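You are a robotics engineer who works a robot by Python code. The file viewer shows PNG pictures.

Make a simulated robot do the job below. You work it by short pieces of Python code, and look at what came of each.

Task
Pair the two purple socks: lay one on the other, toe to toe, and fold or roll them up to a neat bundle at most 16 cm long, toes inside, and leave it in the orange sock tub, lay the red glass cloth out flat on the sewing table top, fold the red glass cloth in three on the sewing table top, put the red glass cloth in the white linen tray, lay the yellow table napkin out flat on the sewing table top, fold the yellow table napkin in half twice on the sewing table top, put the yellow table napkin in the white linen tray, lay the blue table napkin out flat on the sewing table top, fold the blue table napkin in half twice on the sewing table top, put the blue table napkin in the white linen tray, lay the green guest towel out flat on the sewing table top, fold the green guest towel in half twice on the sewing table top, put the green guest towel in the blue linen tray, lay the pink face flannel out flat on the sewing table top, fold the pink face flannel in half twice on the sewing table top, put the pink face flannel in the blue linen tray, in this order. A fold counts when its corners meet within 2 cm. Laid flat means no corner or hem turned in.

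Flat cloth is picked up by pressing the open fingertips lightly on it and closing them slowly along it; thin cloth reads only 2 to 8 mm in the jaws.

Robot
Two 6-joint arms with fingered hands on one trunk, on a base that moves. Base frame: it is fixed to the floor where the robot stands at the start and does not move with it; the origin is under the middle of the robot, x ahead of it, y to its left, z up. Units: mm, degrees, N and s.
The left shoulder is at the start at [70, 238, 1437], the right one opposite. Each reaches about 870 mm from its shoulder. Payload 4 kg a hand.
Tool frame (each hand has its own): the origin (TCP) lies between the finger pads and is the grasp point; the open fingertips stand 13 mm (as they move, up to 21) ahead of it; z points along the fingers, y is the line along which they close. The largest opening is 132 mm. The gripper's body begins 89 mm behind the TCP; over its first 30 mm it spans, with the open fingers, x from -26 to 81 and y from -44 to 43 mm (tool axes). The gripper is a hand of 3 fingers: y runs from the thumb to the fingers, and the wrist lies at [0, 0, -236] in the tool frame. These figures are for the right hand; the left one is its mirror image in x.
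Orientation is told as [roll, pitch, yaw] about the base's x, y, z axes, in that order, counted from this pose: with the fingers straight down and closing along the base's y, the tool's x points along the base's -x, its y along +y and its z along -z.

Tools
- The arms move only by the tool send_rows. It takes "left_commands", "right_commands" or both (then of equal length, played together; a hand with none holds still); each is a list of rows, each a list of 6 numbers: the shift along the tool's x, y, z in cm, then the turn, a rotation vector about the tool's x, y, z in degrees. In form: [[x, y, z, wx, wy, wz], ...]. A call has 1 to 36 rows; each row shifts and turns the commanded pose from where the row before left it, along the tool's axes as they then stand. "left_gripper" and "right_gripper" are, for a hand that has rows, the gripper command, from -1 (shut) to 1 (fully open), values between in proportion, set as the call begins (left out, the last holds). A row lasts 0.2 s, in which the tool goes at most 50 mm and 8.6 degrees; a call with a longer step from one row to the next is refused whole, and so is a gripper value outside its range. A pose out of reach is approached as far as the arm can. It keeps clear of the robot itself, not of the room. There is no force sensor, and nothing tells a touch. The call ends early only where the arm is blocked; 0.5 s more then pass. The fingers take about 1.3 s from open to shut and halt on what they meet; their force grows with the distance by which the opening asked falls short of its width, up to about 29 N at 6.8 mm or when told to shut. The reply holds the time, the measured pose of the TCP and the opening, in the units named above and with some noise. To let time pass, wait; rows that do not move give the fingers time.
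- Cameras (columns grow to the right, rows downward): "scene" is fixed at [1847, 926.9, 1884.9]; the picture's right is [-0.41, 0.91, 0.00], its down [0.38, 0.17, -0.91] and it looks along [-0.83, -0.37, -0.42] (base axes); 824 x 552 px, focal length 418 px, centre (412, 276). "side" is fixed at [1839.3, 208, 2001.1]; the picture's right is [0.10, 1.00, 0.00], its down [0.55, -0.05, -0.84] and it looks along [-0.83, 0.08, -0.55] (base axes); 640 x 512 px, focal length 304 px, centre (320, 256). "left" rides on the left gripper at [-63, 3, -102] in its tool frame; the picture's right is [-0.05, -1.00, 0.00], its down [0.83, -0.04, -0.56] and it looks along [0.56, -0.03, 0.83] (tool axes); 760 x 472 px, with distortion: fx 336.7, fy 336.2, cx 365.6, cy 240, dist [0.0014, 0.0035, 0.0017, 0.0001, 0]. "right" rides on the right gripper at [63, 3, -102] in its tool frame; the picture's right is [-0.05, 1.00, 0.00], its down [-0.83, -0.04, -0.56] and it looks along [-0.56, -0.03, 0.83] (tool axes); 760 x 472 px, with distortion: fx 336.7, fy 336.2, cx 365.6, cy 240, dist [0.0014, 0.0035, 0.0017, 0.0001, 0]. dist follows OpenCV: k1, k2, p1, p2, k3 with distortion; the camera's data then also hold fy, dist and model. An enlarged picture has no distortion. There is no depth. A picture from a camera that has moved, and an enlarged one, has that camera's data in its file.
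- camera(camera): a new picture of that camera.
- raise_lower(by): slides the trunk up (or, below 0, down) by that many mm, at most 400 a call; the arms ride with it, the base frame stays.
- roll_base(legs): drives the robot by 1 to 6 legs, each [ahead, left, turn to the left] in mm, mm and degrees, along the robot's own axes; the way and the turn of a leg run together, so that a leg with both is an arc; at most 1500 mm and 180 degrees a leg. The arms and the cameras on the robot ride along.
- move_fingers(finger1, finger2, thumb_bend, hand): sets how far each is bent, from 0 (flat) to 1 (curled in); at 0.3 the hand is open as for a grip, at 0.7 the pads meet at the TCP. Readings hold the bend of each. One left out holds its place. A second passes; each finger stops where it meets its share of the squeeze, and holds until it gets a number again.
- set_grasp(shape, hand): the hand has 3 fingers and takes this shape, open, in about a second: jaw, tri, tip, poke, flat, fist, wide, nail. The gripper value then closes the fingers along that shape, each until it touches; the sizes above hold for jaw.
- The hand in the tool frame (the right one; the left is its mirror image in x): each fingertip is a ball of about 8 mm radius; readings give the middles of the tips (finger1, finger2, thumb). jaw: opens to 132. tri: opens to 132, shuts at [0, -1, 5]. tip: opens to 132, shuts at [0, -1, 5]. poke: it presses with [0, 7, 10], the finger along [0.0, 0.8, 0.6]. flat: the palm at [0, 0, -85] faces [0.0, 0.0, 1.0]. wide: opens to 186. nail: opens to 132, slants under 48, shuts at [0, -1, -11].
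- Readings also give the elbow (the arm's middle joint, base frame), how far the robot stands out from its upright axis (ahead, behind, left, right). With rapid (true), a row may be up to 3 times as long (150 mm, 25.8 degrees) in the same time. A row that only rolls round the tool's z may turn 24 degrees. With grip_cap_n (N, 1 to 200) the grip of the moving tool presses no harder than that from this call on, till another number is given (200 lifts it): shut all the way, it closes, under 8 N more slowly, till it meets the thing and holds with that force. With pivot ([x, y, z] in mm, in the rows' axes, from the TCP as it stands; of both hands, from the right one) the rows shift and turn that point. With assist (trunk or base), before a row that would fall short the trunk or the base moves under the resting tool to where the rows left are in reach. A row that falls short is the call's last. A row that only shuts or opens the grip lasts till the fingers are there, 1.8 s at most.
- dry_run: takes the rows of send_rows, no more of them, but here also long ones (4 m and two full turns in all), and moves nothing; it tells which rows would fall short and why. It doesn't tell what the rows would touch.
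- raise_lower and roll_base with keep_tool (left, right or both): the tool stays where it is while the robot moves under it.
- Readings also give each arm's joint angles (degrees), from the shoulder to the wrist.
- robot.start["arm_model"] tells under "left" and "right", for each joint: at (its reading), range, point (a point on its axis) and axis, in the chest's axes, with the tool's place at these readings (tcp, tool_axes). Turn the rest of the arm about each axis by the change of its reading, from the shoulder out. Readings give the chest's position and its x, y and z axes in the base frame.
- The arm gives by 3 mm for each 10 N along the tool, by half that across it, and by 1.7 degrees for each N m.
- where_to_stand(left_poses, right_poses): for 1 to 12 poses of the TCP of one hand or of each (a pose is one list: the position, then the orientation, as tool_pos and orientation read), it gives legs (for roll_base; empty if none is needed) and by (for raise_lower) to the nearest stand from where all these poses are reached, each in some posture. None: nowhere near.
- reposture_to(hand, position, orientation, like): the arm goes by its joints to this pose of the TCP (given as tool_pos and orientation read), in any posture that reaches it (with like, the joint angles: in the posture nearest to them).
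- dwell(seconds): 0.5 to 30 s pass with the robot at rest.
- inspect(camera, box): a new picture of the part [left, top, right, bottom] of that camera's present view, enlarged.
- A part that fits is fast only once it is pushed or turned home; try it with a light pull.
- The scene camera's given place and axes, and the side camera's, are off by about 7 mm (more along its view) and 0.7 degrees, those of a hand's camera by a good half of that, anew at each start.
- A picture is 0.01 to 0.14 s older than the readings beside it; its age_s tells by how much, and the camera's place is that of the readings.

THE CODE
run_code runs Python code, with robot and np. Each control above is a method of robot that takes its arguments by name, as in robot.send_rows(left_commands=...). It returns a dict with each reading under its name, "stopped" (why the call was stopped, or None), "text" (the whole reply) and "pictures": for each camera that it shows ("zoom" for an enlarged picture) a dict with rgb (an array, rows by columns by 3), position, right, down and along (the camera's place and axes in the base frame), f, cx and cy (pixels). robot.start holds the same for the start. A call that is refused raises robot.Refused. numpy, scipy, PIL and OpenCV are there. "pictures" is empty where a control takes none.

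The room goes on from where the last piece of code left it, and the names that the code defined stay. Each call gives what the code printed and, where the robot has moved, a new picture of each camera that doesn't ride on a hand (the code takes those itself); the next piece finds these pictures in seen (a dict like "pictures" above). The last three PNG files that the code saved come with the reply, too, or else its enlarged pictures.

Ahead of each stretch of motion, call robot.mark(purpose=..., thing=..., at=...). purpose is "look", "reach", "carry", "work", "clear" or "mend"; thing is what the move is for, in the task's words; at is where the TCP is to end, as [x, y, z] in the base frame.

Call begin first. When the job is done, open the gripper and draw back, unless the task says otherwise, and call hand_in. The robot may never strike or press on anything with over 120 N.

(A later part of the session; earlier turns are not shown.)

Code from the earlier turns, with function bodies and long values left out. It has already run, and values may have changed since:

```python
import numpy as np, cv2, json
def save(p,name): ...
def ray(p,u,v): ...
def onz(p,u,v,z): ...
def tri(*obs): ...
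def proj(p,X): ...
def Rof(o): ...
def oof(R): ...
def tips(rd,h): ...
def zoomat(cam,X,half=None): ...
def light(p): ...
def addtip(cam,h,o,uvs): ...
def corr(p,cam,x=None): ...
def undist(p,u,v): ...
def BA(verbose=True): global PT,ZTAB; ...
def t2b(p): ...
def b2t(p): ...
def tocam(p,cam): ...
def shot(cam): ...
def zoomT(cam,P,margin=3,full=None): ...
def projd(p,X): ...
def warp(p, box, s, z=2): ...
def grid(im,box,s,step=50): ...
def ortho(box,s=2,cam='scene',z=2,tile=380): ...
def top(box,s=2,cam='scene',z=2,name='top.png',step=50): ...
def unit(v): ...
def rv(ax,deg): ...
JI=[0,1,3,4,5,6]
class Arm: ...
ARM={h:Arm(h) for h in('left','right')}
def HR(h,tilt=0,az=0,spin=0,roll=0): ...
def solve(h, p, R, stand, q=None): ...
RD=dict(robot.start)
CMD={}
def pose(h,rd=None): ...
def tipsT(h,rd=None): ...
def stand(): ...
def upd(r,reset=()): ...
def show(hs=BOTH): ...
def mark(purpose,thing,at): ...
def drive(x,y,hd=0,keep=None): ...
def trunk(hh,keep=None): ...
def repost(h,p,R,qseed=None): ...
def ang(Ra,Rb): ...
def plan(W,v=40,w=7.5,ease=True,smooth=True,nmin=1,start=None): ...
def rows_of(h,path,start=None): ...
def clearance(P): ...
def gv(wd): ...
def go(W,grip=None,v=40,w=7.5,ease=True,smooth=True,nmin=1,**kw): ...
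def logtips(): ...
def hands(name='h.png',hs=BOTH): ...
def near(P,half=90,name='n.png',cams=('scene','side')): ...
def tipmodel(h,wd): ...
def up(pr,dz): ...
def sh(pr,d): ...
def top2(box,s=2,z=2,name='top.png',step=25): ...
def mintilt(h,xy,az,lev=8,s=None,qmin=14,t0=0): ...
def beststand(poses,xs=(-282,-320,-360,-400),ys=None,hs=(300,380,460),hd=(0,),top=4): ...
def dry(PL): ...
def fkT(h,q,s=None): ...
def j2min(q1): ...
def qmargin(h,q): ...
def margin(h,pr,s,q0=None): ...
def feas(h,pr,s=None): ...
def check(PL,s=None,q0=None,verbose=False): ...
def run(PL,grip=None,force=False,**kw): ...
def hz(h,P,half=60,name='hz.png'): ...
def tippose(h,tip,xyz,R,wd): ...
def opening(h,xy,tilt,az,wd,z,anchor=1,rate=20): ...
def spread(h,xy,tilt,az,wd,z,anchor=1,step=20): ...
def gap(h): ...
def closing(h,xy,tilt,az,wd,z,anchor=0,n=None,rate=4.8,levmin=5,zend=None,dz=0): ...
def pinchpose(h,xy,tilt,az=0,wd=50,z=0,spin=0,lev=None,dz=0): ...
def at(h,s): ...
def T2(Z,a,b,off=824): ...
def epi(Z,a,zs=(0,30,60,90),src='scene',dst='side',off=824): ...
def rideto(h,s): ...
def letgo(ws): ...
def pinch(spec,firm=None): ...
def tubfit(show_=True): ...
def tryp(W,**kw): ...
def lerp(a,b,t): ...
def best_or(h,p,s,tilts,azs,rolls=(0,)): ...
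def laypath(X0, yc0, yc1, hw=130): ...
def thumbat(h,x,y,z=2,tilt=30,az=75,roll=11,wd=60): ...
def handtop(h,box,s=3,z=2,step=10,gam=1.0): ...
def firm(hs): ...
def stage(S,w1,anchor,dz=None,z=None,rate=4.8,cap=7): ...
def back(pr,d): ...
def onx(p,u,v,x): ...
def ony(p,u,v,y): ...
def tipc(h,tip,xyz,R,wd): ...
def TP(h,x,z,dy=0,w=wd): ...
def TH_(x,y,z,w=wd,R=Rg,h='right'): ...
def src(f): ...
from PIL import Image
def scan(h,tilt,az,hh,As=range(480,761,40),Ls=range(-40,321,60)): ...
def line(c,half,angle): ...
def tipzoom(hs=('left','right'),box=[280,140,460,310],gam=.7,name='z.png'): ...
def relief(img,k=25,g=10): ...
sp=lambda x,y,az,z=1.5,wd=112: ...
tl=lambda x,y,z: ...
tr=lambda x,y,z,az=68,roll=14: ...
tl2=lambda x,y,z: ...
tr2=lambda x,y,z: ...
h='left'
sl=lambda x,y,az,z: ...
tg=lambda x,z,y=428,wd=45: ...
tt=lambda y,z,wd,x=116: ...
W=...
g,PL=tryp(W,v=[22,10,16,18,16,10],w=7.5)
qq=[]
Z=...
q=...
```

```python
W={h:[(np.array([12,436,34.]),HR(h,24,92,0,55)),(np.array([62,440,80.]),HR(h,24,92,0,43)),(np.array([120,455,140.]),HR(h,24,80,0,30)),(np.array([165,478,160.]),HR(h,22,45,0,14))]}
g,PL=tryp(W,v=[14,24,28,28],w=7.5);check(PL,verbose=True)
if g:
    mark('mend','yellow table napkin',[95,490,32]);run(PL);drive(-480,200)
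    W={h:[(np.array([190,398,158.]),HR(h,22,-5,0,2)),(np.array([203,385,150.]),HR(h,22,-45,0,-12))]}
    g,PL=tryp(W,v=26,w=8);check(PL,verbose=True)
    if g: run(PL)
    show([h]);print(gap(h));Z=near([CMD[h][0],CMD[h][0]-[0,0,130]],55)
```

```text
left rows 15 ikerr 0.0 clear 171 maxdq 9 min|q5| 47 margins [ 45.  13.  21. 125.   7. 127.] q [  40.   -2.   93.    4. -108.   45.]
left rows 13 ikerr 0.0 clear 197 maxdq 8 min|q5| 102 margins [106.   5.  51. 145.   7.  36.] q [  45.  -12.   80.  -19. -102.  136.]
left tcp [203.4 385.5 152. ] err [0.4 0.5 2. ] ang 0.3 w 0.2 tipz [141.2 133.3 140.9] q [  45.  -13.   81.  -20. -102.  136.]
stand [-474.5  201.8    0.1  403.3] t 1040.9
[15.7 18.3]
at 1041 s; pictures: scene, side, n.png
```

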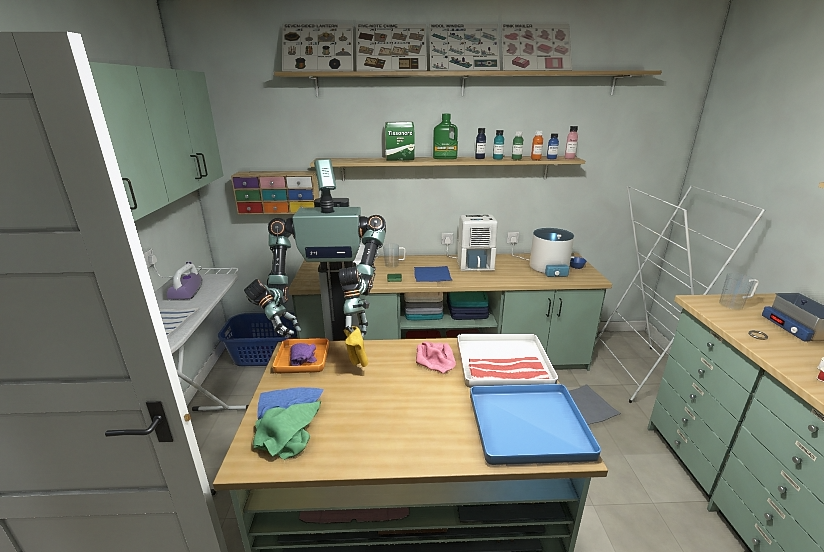

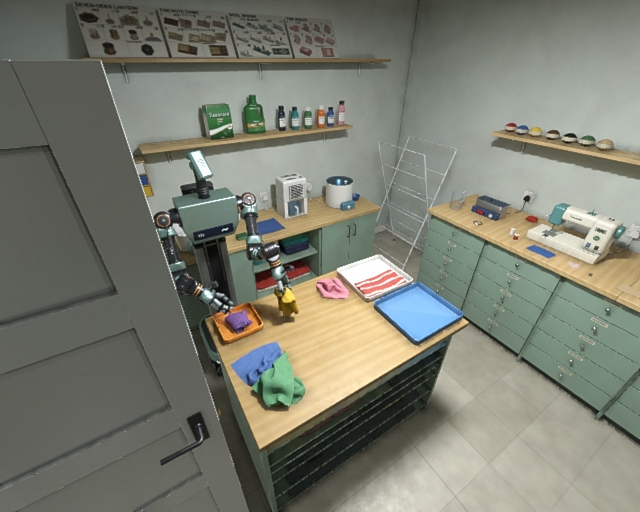

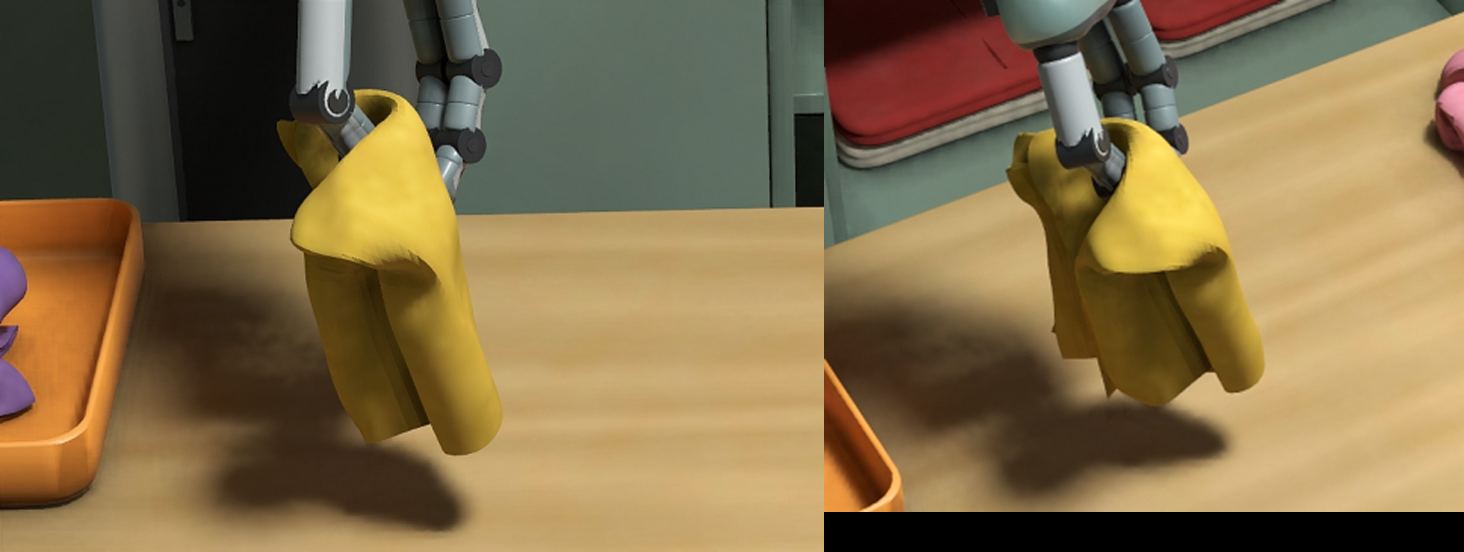

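```python
d=np.array([-.707,.707,0]);e=np.array([95,492,0.])
W={h:[(e+d*s_+[0,0,z],HR(h,22,-45,0,r)) for s_,z,r in ((-148,124,-15),(-112,102,-26),(-60,68,-38),(-20,42,-44),(0,32,-46))]}
g,PL=tryp(W,v=[14,16,18,16,10],w=7.5);check(PL,verbose=True)
if g:
    run(PL)
    L=[(e+d*s_+[0,0,z],HR(h,22,-45,0,r)) for s_,z,r in ((-1,35,-46),(-2,41,-45),(4,44,-43),(15,44,-40),(28,45,-36),(40,50,-32),(48,70,-26),(50,95,-20))]
    print([round(float((p+tipmodel(h,34)@R.T)[:2,2].min()-8)) for p,R in L])
    mark('clear','yellow table napkin',L[-1][0]);run({h:L},grip={h:34},grip_cap_n=200);show([h])
    Z=near([[30,380,0],[220,560,30]],25);top2((-20,280,320,620),2.6,4,'a.png',step=20)
```

```text
left rows 15 ikerr 0.0 clear 145 maxdq 5 min|q5| 58 margins [ 64.   5.  33. 131.  14.  19.] q [ -2.  26. 111.  33. -58. 153.]
[3, 9, 12, 13, 15, 21, 43, 70]
left tcp [ 59.8 527.7  94.2] err [ 0.1  0.3 -0.8] ang 0.2 w 33.2 tipz [77.3 69.1 91.4] q [  13.   24.  119.   21. -101.  150.]
stand [-476.2  202.2    0.1  403.7] t 1046.8
at 1047 s; pictures: scene, side, n.png, a.png
```

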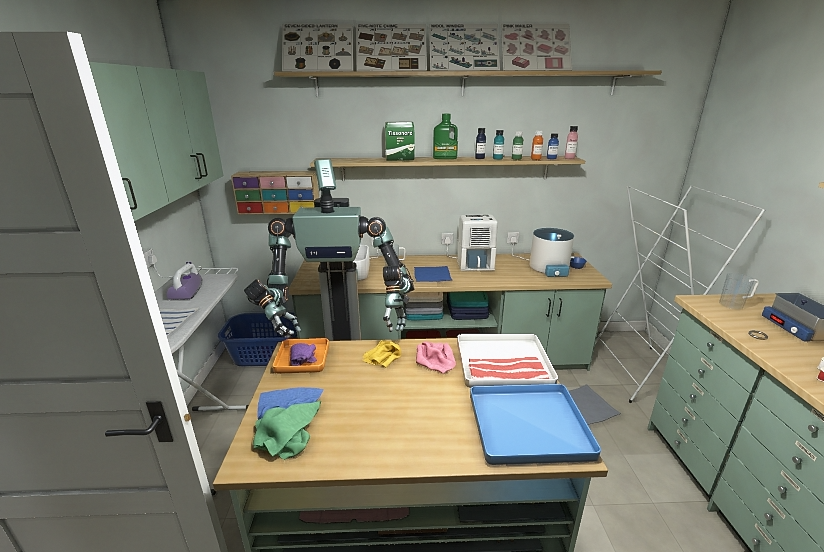

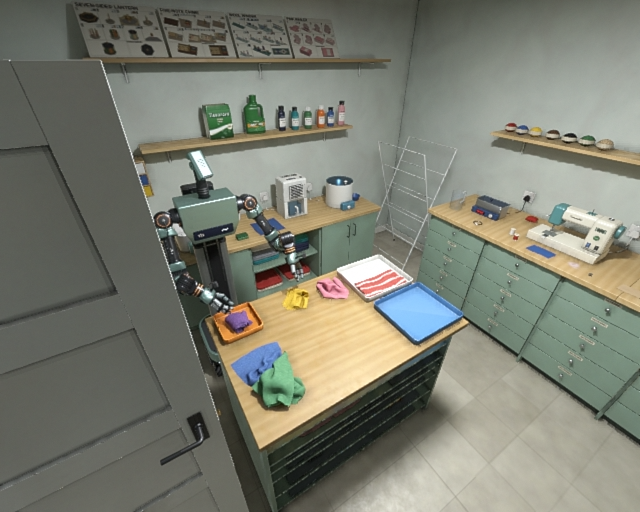

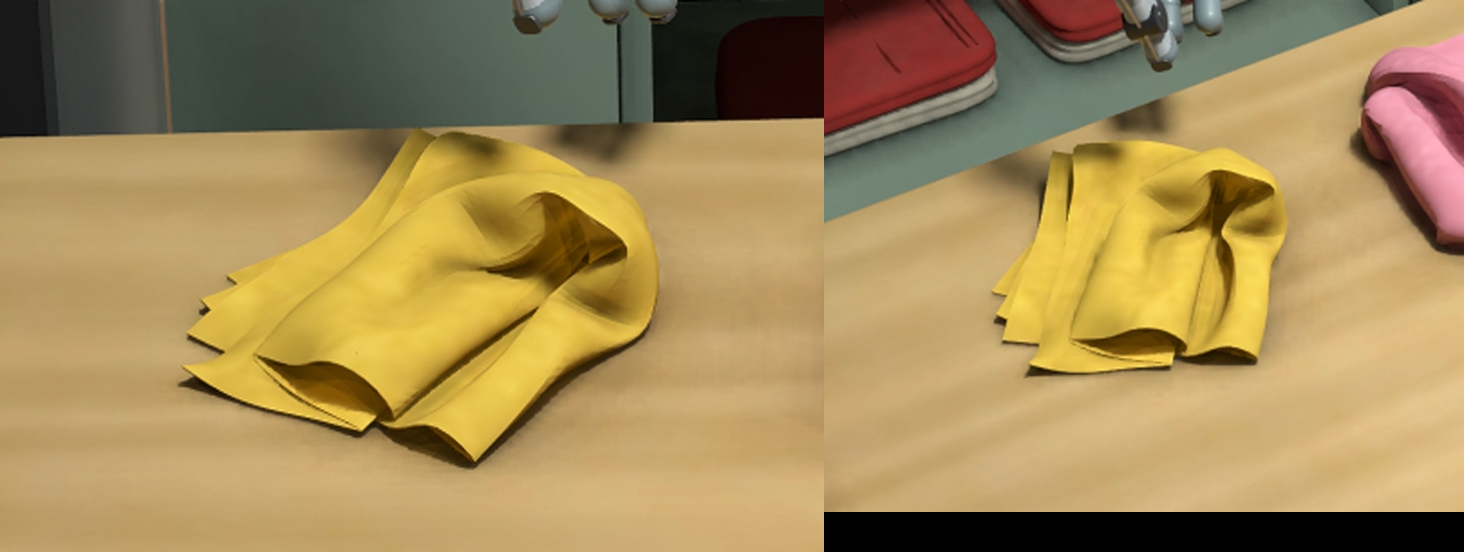

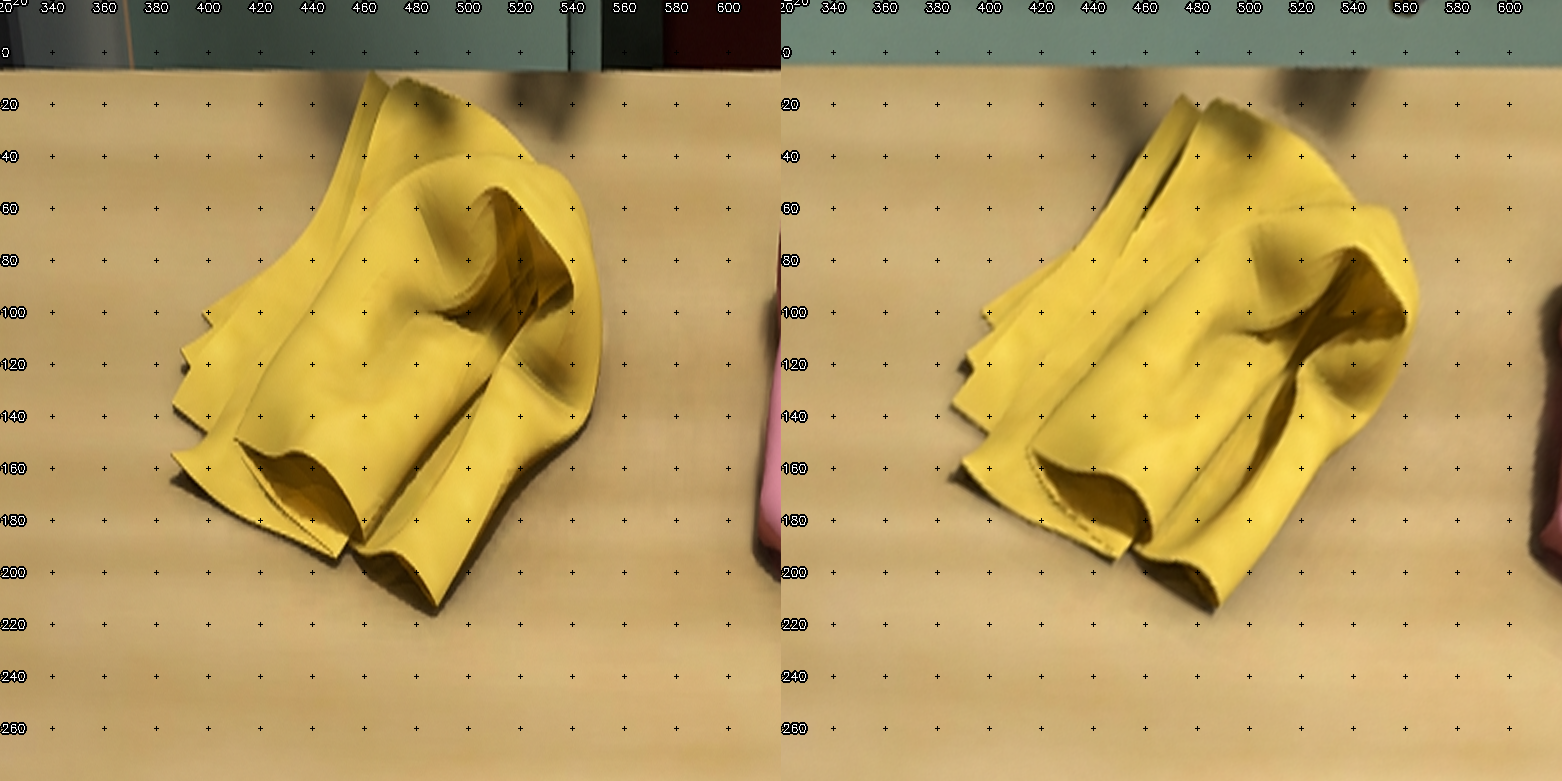

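```python
for n,a,b in [('L1',(183,367),(1030,367)),('L2',(188,335),(1003,341)),('L3',(201,300),(996,317)),('L4',(227,276),(993,292))]: 
    c=T2(Z,a,b);print(n,c[0].round(1),c[1])
h='left'
S={h:dict(xy=(165,386),tilt=5,az=18,wd=38,z=0,dz=0)}
W={h:[(np.array([120,450,90.]),HR(h,14,-12,0,-8)),at(h,dict(S[h],z=30)),at(h,dict(S[h],z=12))]}
g,PL=tryp(W,v=[30,26,12],w=7.5);check(PL,verbose=True)
if g:
    mark('mend','yellow table napkin',at(h,S[h])[0]);run(PL,grip={h:38});show([h]);print(tipsT(h).round(1))
    Image.fromarray(np.hstack([handtop(h,(90,230,340,470),5,3,10,.7),grid(ortho((90,230,340,470),5,'scene',3),(90,230,340,470),5,10)])).save('a.png')
```

```text
L1 [164.1 386.8   9.3] [0.9, 0.9]
L2 [133.7 386.3   1.9] [0.3, 0.3]
L3 [119.1 389.8   5.8] [0.8, 0.8]
L4 [ 98.7 397.8   2.3] [0.2, 0.2]
left rows 12 ikerr 0.0 clear 171 maxdq 9 min|q5| 102 margins [ 81.  10.  28. 144.   4.  28.] q [  44.   -7.   63.   -6. -102.   75.]
left tcp [166.  384.4  25.3] err [ 1.2 -2.   0.2] ang 0.3 w 36.7 tipz [13.4 11.4 12.4] q [  44.   -7.   65.   -6. -102.   74.]
stand [-476.   202.     0.1  403.7] t 1049.7
[[186.5 406.8  21.4]
 [164.4 414.   19.4]
 [158.  358.3  20.4]]
at 1050 s; pictures: scene, side, a.png
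```

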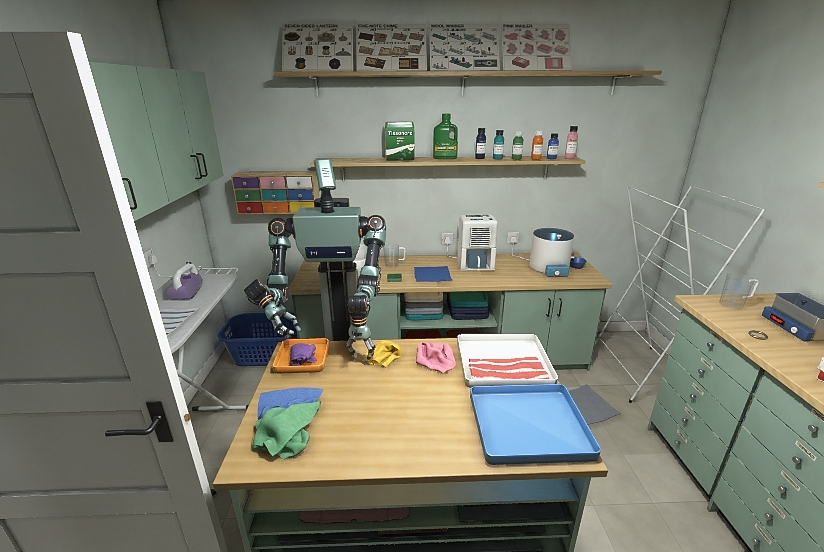

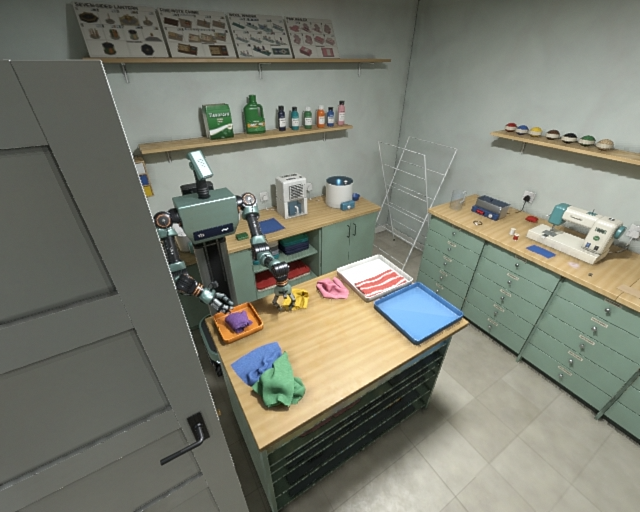

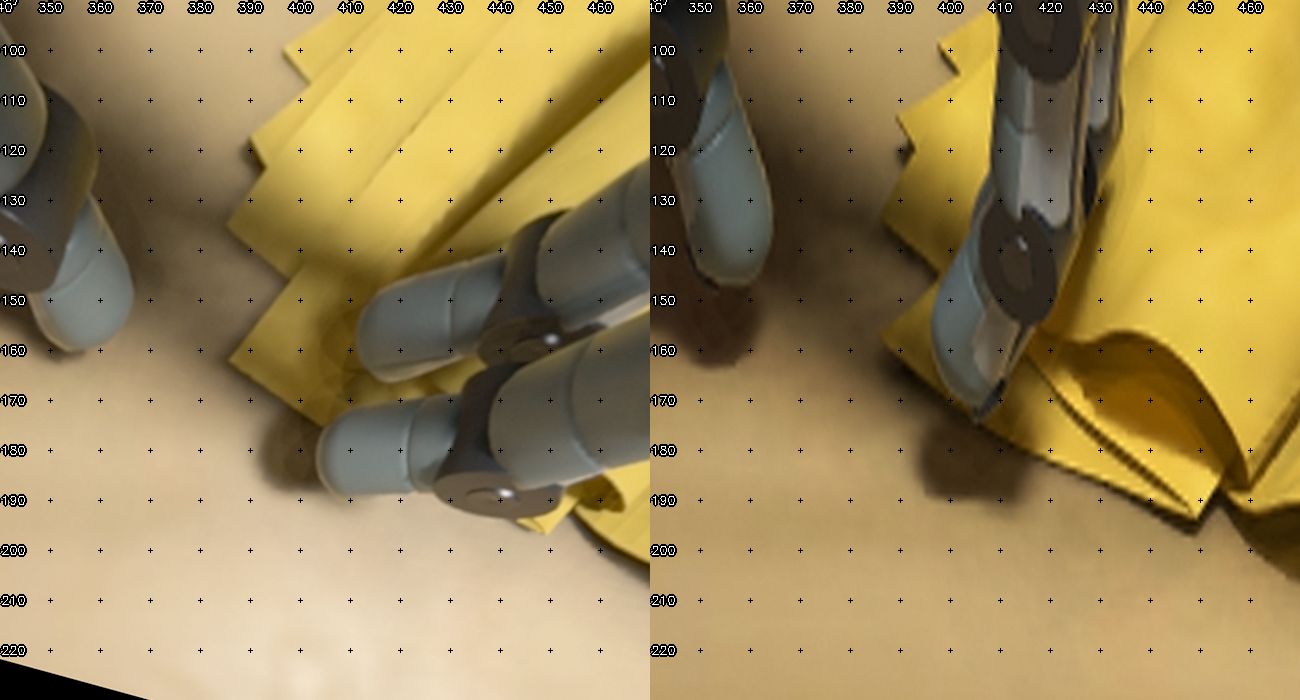

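```python
CMD[h]=pose(h);S[h]['xy']=(165,382)
run({h:[at(h,dict(S[h],z=5)),at(h,S[h])]})
stage(S,0,-1,rate=4.8,cap=7);firm([h])
p,R=CMD[h];run(plan({h:[(p+[2,2,15],R),(p+[12,10,55],R)]},v=[8,16]));show([h]);print(gap(h))
Z=near([[60,370,0],[220,520,70]],25);hands('h.png',[h])
```

```text
gaps {'left': array([-6.2, -6.2])}
left tcp [181.7 410.9  69.3] err [-0.8  0.7  1.2] ang 0.2 w 0.2 tipz [58.  58.1 60.2] q [  48.   -5.   64.   -8. -106.   73.]
stand [-475.4  203.3    0.1  402.9] t 1055.8
[-0.9 -3.4]
at 1057 s; pictures: scene, side, n.png, h.png
```

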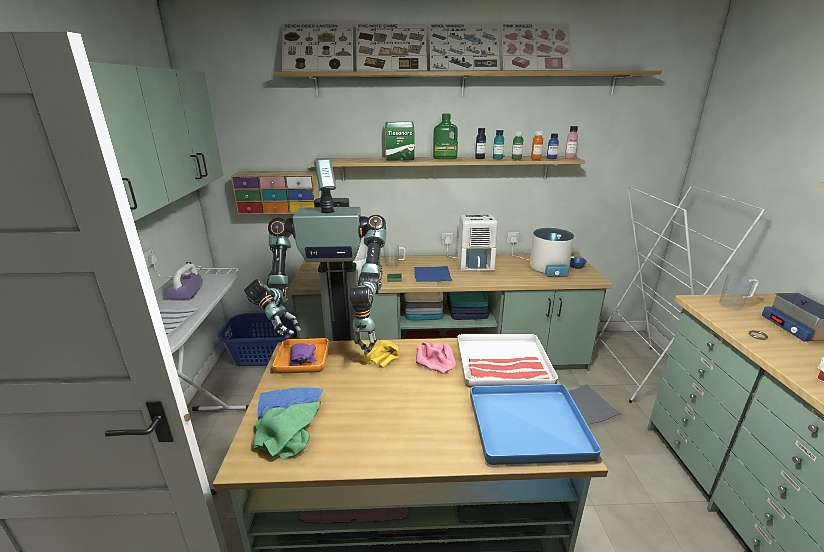

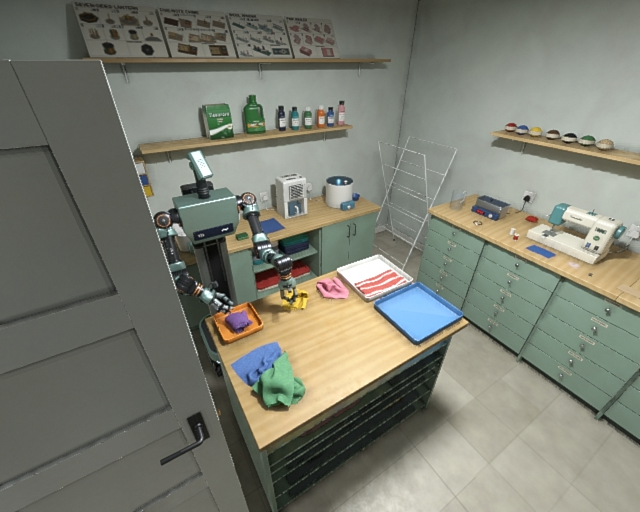

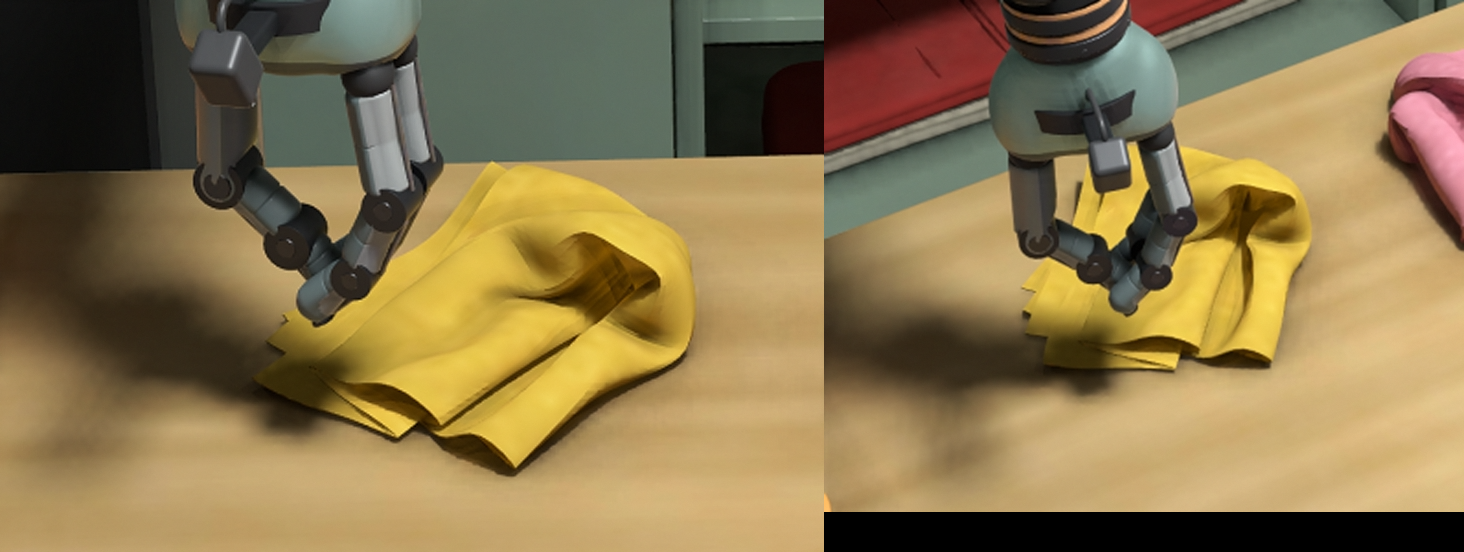

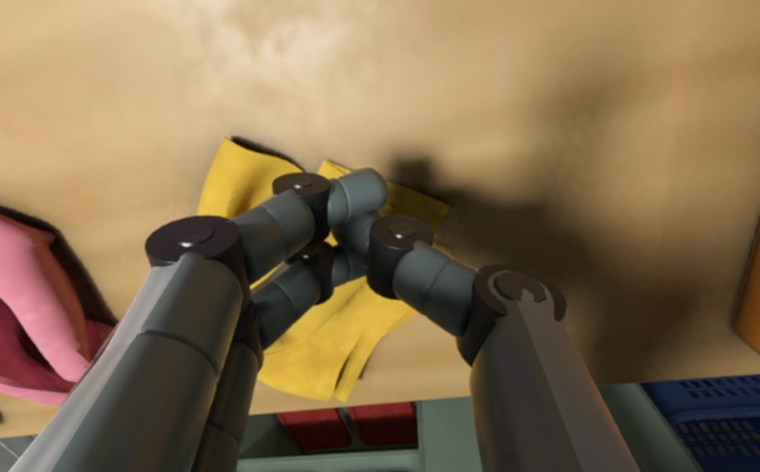

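```python
sw=lambda x,y,az,z=1,tilt=6,wd=56: at(h,dict(xy=(x,y),tilt=tilt,az=az,wd=wd,z=z))
W={h:[sw(165,455,8,52),sw(160,473,0,30),sw(160,473,0,1),sw(150,465,25),sw(122,445,60,tilt=10),sw(85,425,92,tilt=16),sw(46,412,100,tilt=20)]}
g,PL=tryp(W,v=[24,16,10,14,16,16,14],w=7);check(PL,verbose=True)
if g:
    mark('mend','yellow table napkin',W[h][-1][0]);run(PL,grip={h:56},grip_cap_n=200);show([h]);print(tipsT(h).round())
    top2((-100,200,300,600),2.6,3,'a.png',step=20)
```

```text
left rows 25 ikerr 0.0 clear 151 maxdq 7 min|q5| 101 margins [ 90.  14.  53. 132.   2.  84.] q [  24.    9.   91.   32. -113.   -1.]
left tcp [ 47.9 415.5  18.5] err [1.4 2.  3.1] ang 0.5 w 55.9 tipz [12.1  4.4  4.8] q [  24.   10.   92.   32. -114.   -0.]
stand [-478.   202.4    0.1  403.2] t 1064.7
[[ 81. 397.  20.]
 [ 85. 419.  12.]
 [ 12. 420.  13.]]
at 1065 s; pictures: scene, side, a.png
```

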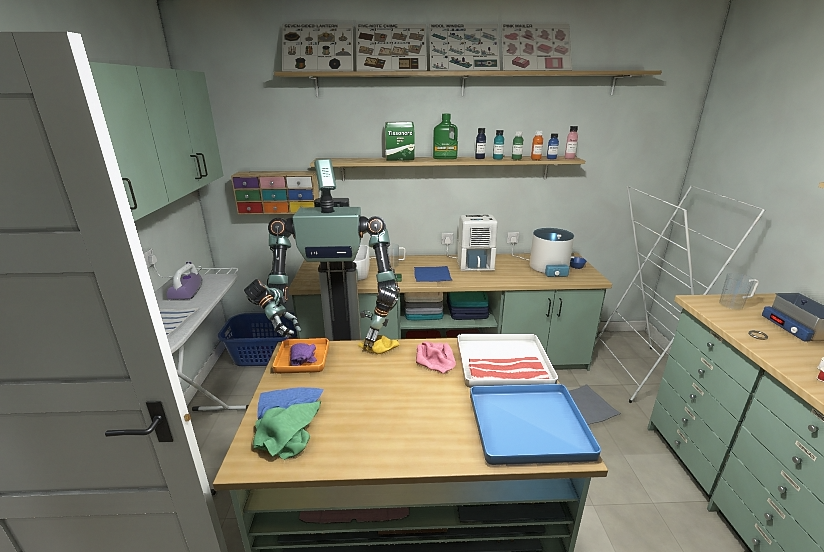

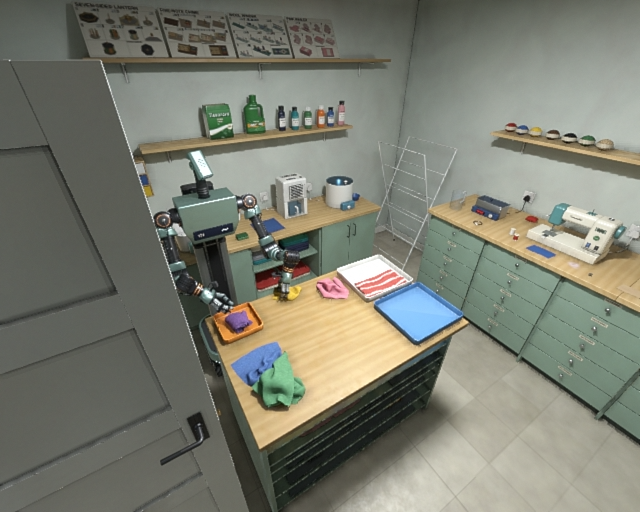

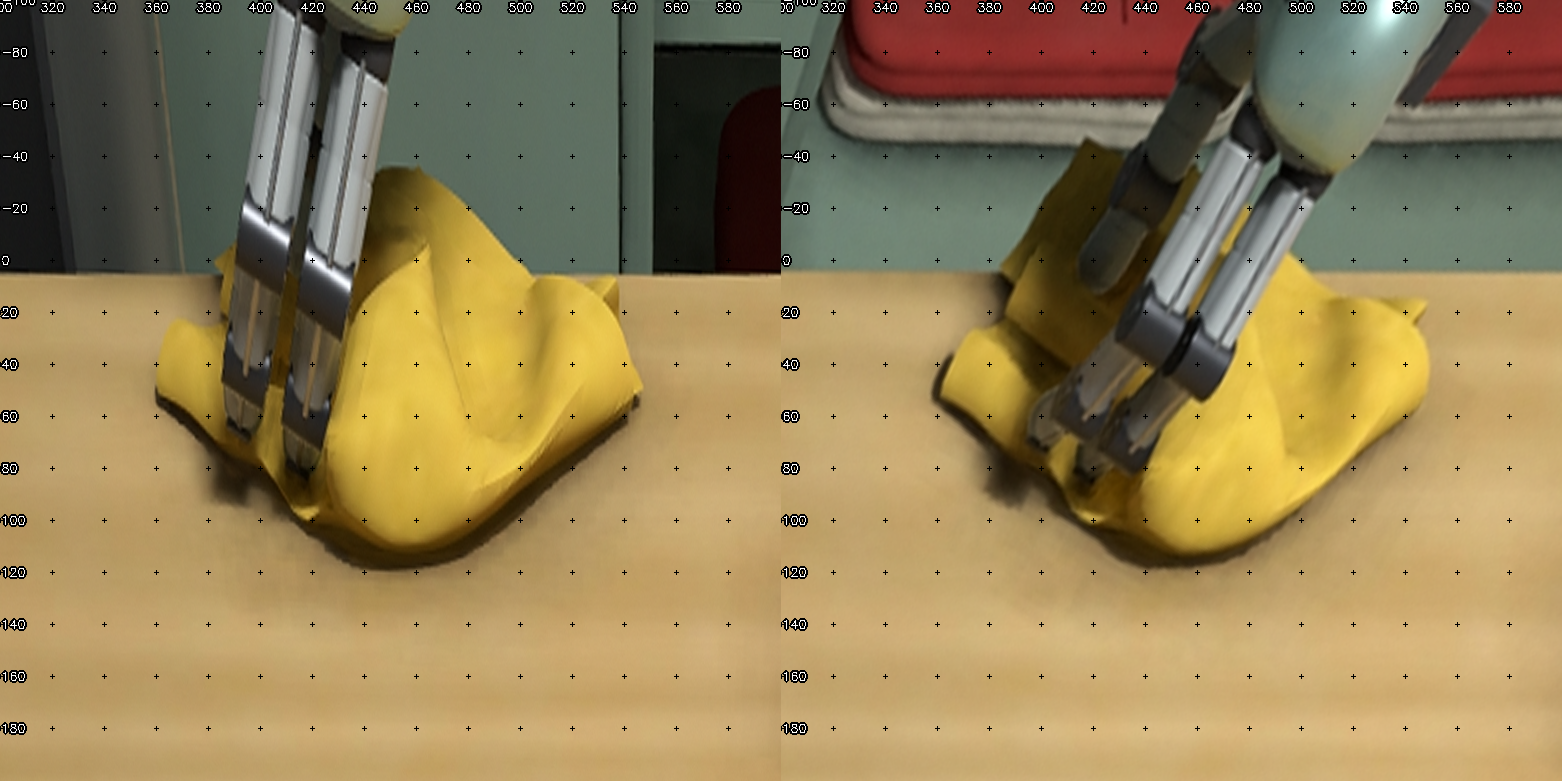

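```python
Rg=HR(h,18,92,0,62)
tg=lambda x,z,y=412,wd=50: tipc(h,2,[x,y,z],Rg,wd)
e=CMD[h]
W={h:[(e[0]+[0,0,16],e[1]),(np.array([10,416,72.]),HR(h,20,96,0,18)),(np.array([-52,416,48.]),HR(h,19,94,0,42)),tg(-80,-16,414),tg(-58,-34,413)]}
g,PL=tryp(W,v=[8,22,26,22,16]);check(PL,verbose=True)
if g:
    mark('mend','yellow table napkin',tg(-25,-8)[0]);run(PL,grip={h:50});show([h]);print(tipsT(h).round())
    Z=near([[-60,380,-30],[10,480,20]],35);hands('h.png',[h])
```

```text
left rows 14 ikerr 0.0 clear 155 maxdq 15 min|q5| 27 margins [ 29.  21.   8. 121.   0. 156.] q [-33.  19. 124.  38. -29. -16.]
left tcp [-46.1 416.3  -3.3] err [-0.7  2.5 -1.2] ang 0.3 w 49.3 tipz [ 17.9  14.3 -43. ] q [-34.  19. 125.  37. -28. -15.]
stand [-478.8  203.9    0.1  401.7] t 1067.9
[[-30. 403.  26.]
 [-23. 426.  22.]
 [-59. 415. -35.]]
at 1068 s; pictures: scene, side, n.png, h.png
```

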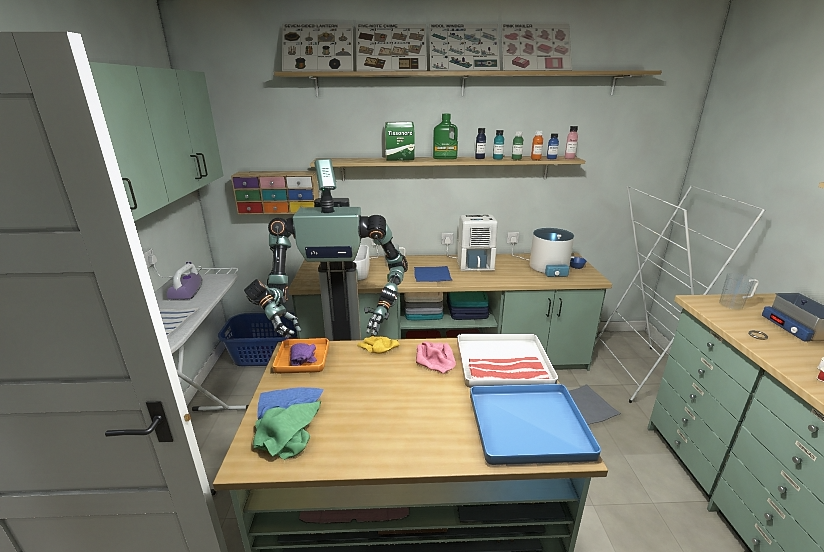

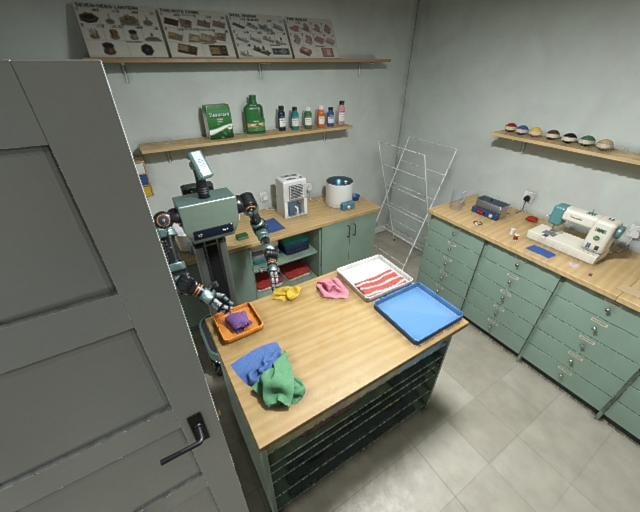

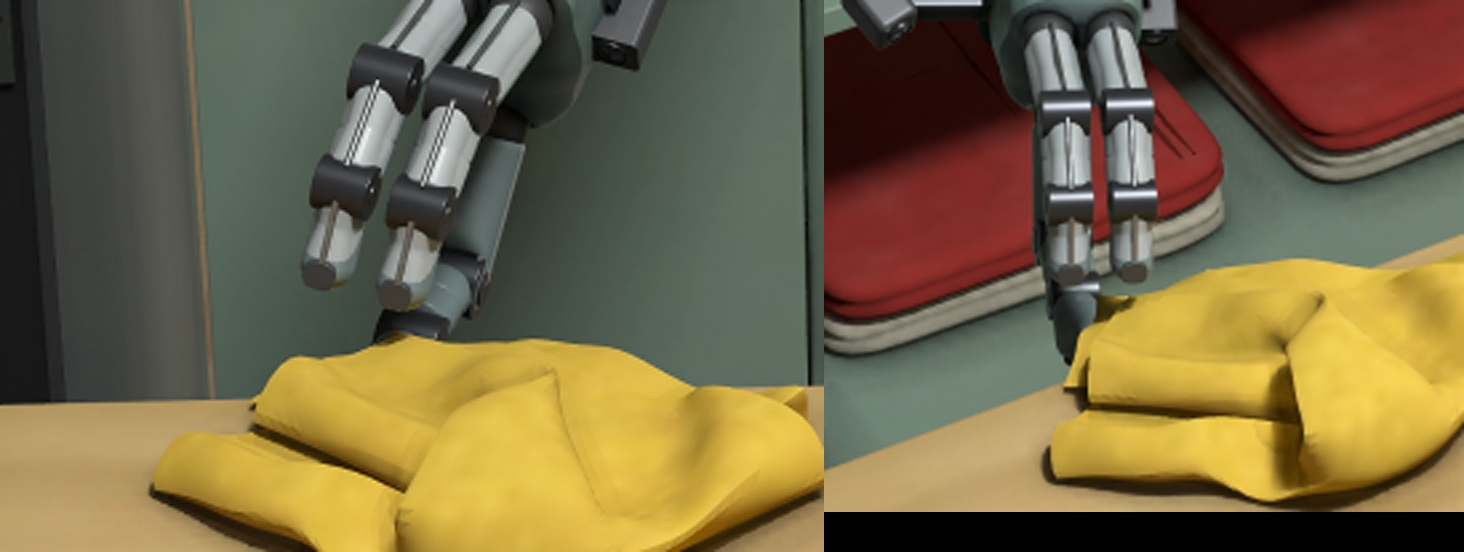

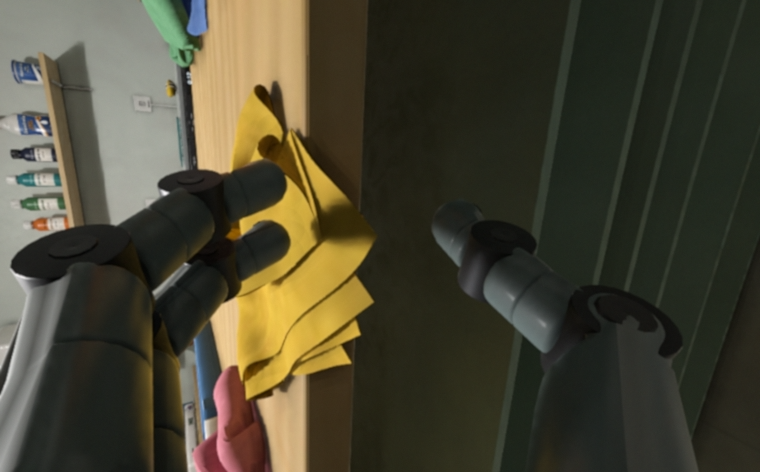

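```python
r=robot.inspect(camera='left',box=[220,100,480,400]);pl=tocam(r['pictures']['zoom'],'left')
Z2=near([[-50,400,-25],[0,450,10]],12,cams=('side',),name='n.png')['side']
Image.fromarray(np.hstack([np.pad(pl['rgb'],((0,Z2['rgb'].shape[0]-pl['rgb'].shape[0]),(0,0),(0,0))),Z2['rgb']])).save('n.png');print(pl['rgb'].shape)
```

```text
(473, 760, 3)
at 1068 s; pictures: n.png
```

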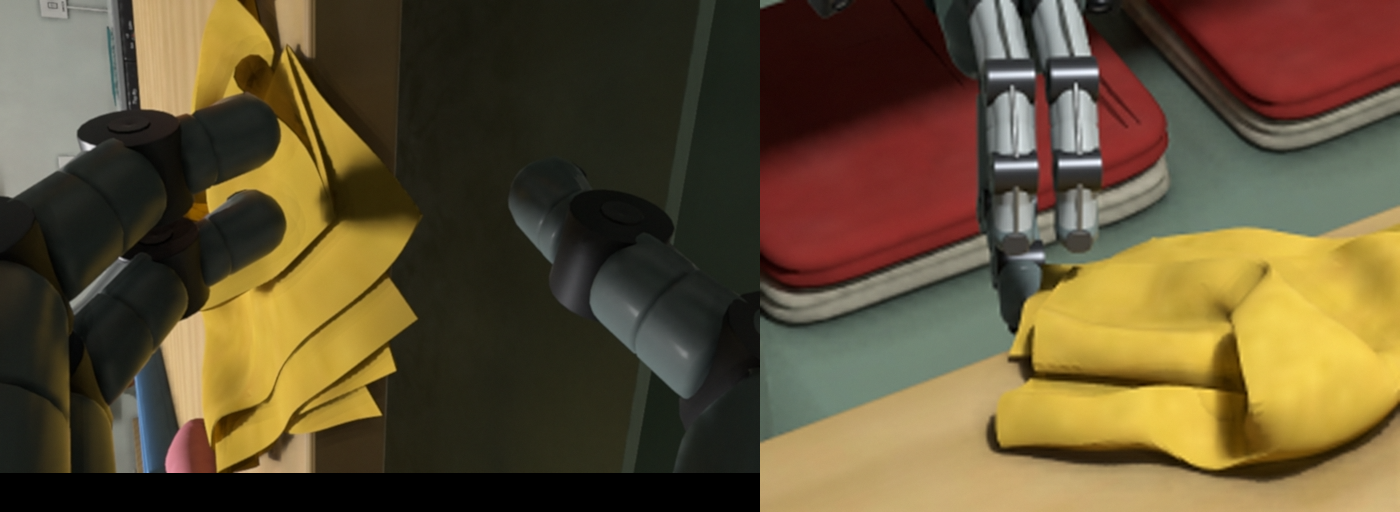

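```python
o,d=ray(pl,422,215)
ts=np.arange(60,160,1.);P=o+ts[:,None]*d;dist=np.linalg.norm(P-[1,417,3],axis=1);i=np.argmax(dist<45);c=P[i];print(c.round(),dist.min().round())
u=(np.array([1,417,3])-c);u/=np.linalg.norm(u);g_=c+15*u;print(g_.round())
x0,y0=g_[0]-3,g_[1]
run({h:[tg(-50,-36,y0),tg(x0-4,-35,y0),tg(x0,-29,y0)]})
zt=g_[2]-8
run({h:[tg(x0,z,y0,wd) for z,wd in ((zt-5,49),(zt-1,44),(zt+2,39),(zt+3,34),(zt+3,29),(zt+3,24),(zt+3,19),(zt+3,14),(zt+3,9),(zt+3,4),(zt+3,0),(zt+3,-4))]},grip={h:0},grip_cap_n=200)
show([h]);print(gap(h));hands('h.png',[h]);Z=near([[-60,380,-30],[10,480,20]],35)
```

```text
[-40. 420. -14.] 37.0
[-26. 419.  -9.]
left tcp [-28.1 421.1   1.8] err [1.3 0.9 7.4] ang 1.3 w 0.0 tipz [  0.4   4.8 -10.4] q [-31.  20. 123.  39. -28. -15.]
stand [-477.7  202.6    0.1  402.1] t 1071.8
[11.  19.4]
at 1073 s; pictures: scene, side, h.png, n.png
```

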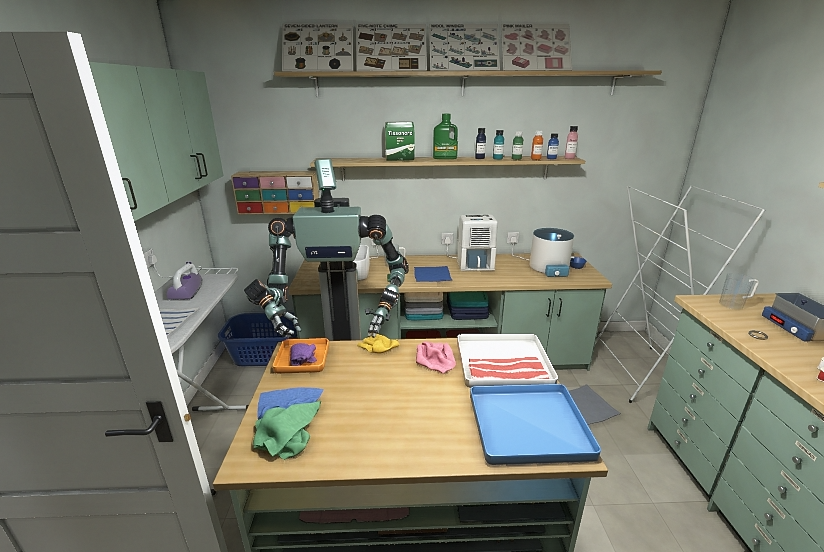

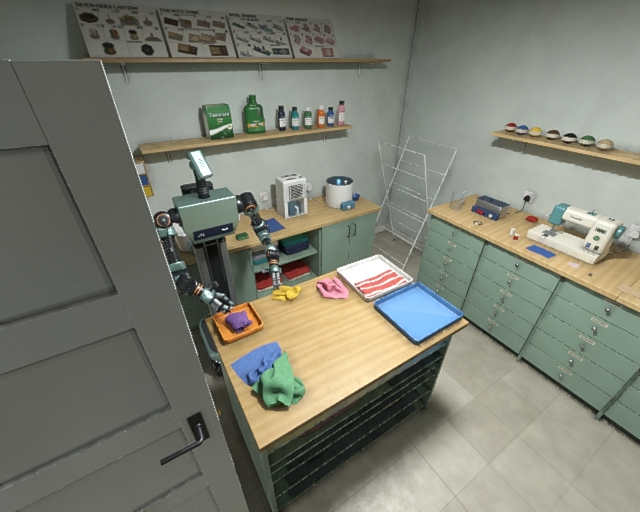

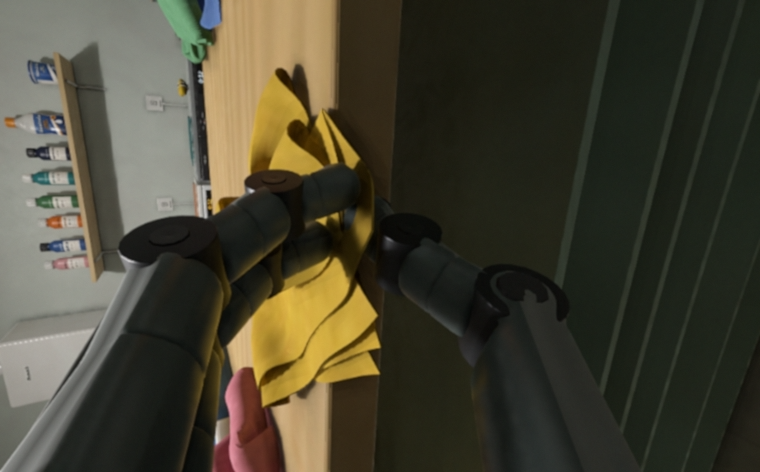

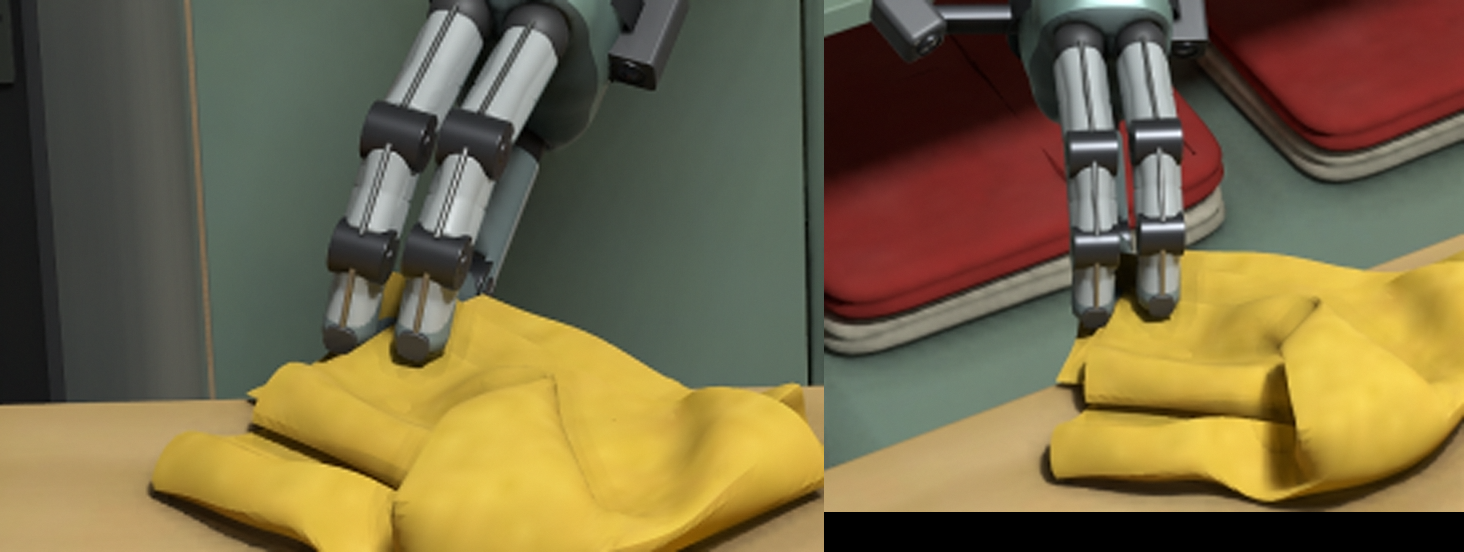

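```python
CMD[h]=(CMD[h][0]+[0,0,4],CMD[h][1])
W={h:[(np.array([-20,421,26.]),HR(h,18,92,0,56)),(np.array([40,421,85.]),HR(h,20,92,0,40)),(np.array([110,425,170.]),HR(h,25,90,0,32)),(np.array([165,430,260.]),HR(h,35,88,0,36))]}
g,PL=tryp(W,v=[10,22,26,26]);check(PL,verbose=True)
if g:
    run(PL);show([h]);print(gap(h));Z=near([CMD[h][0],[100,430,0]],110);hands('h.png',[h])
```

```text
left rows 17 ikerr 0.0 clear 194 maxdq 10 min|q5| 32 margins [ 36.  30.  15. 108.  16. 161.] q [ 42.  22.  95.  56. -97.   9.]
left tcp [165.7 430.7 253.7] err [ 0.7  0.7 -6.3] ang 0.3 w 0.0 tipz [249.2 244.  244.1] q [ 41.  22.  96.  57. -97.  10.]
stand [-476.8  202.2    0.1  402.2] t 1078.8
[ 1.7 11.8]
at 1079 s; pictures: scene, side, n.png, h.png
```

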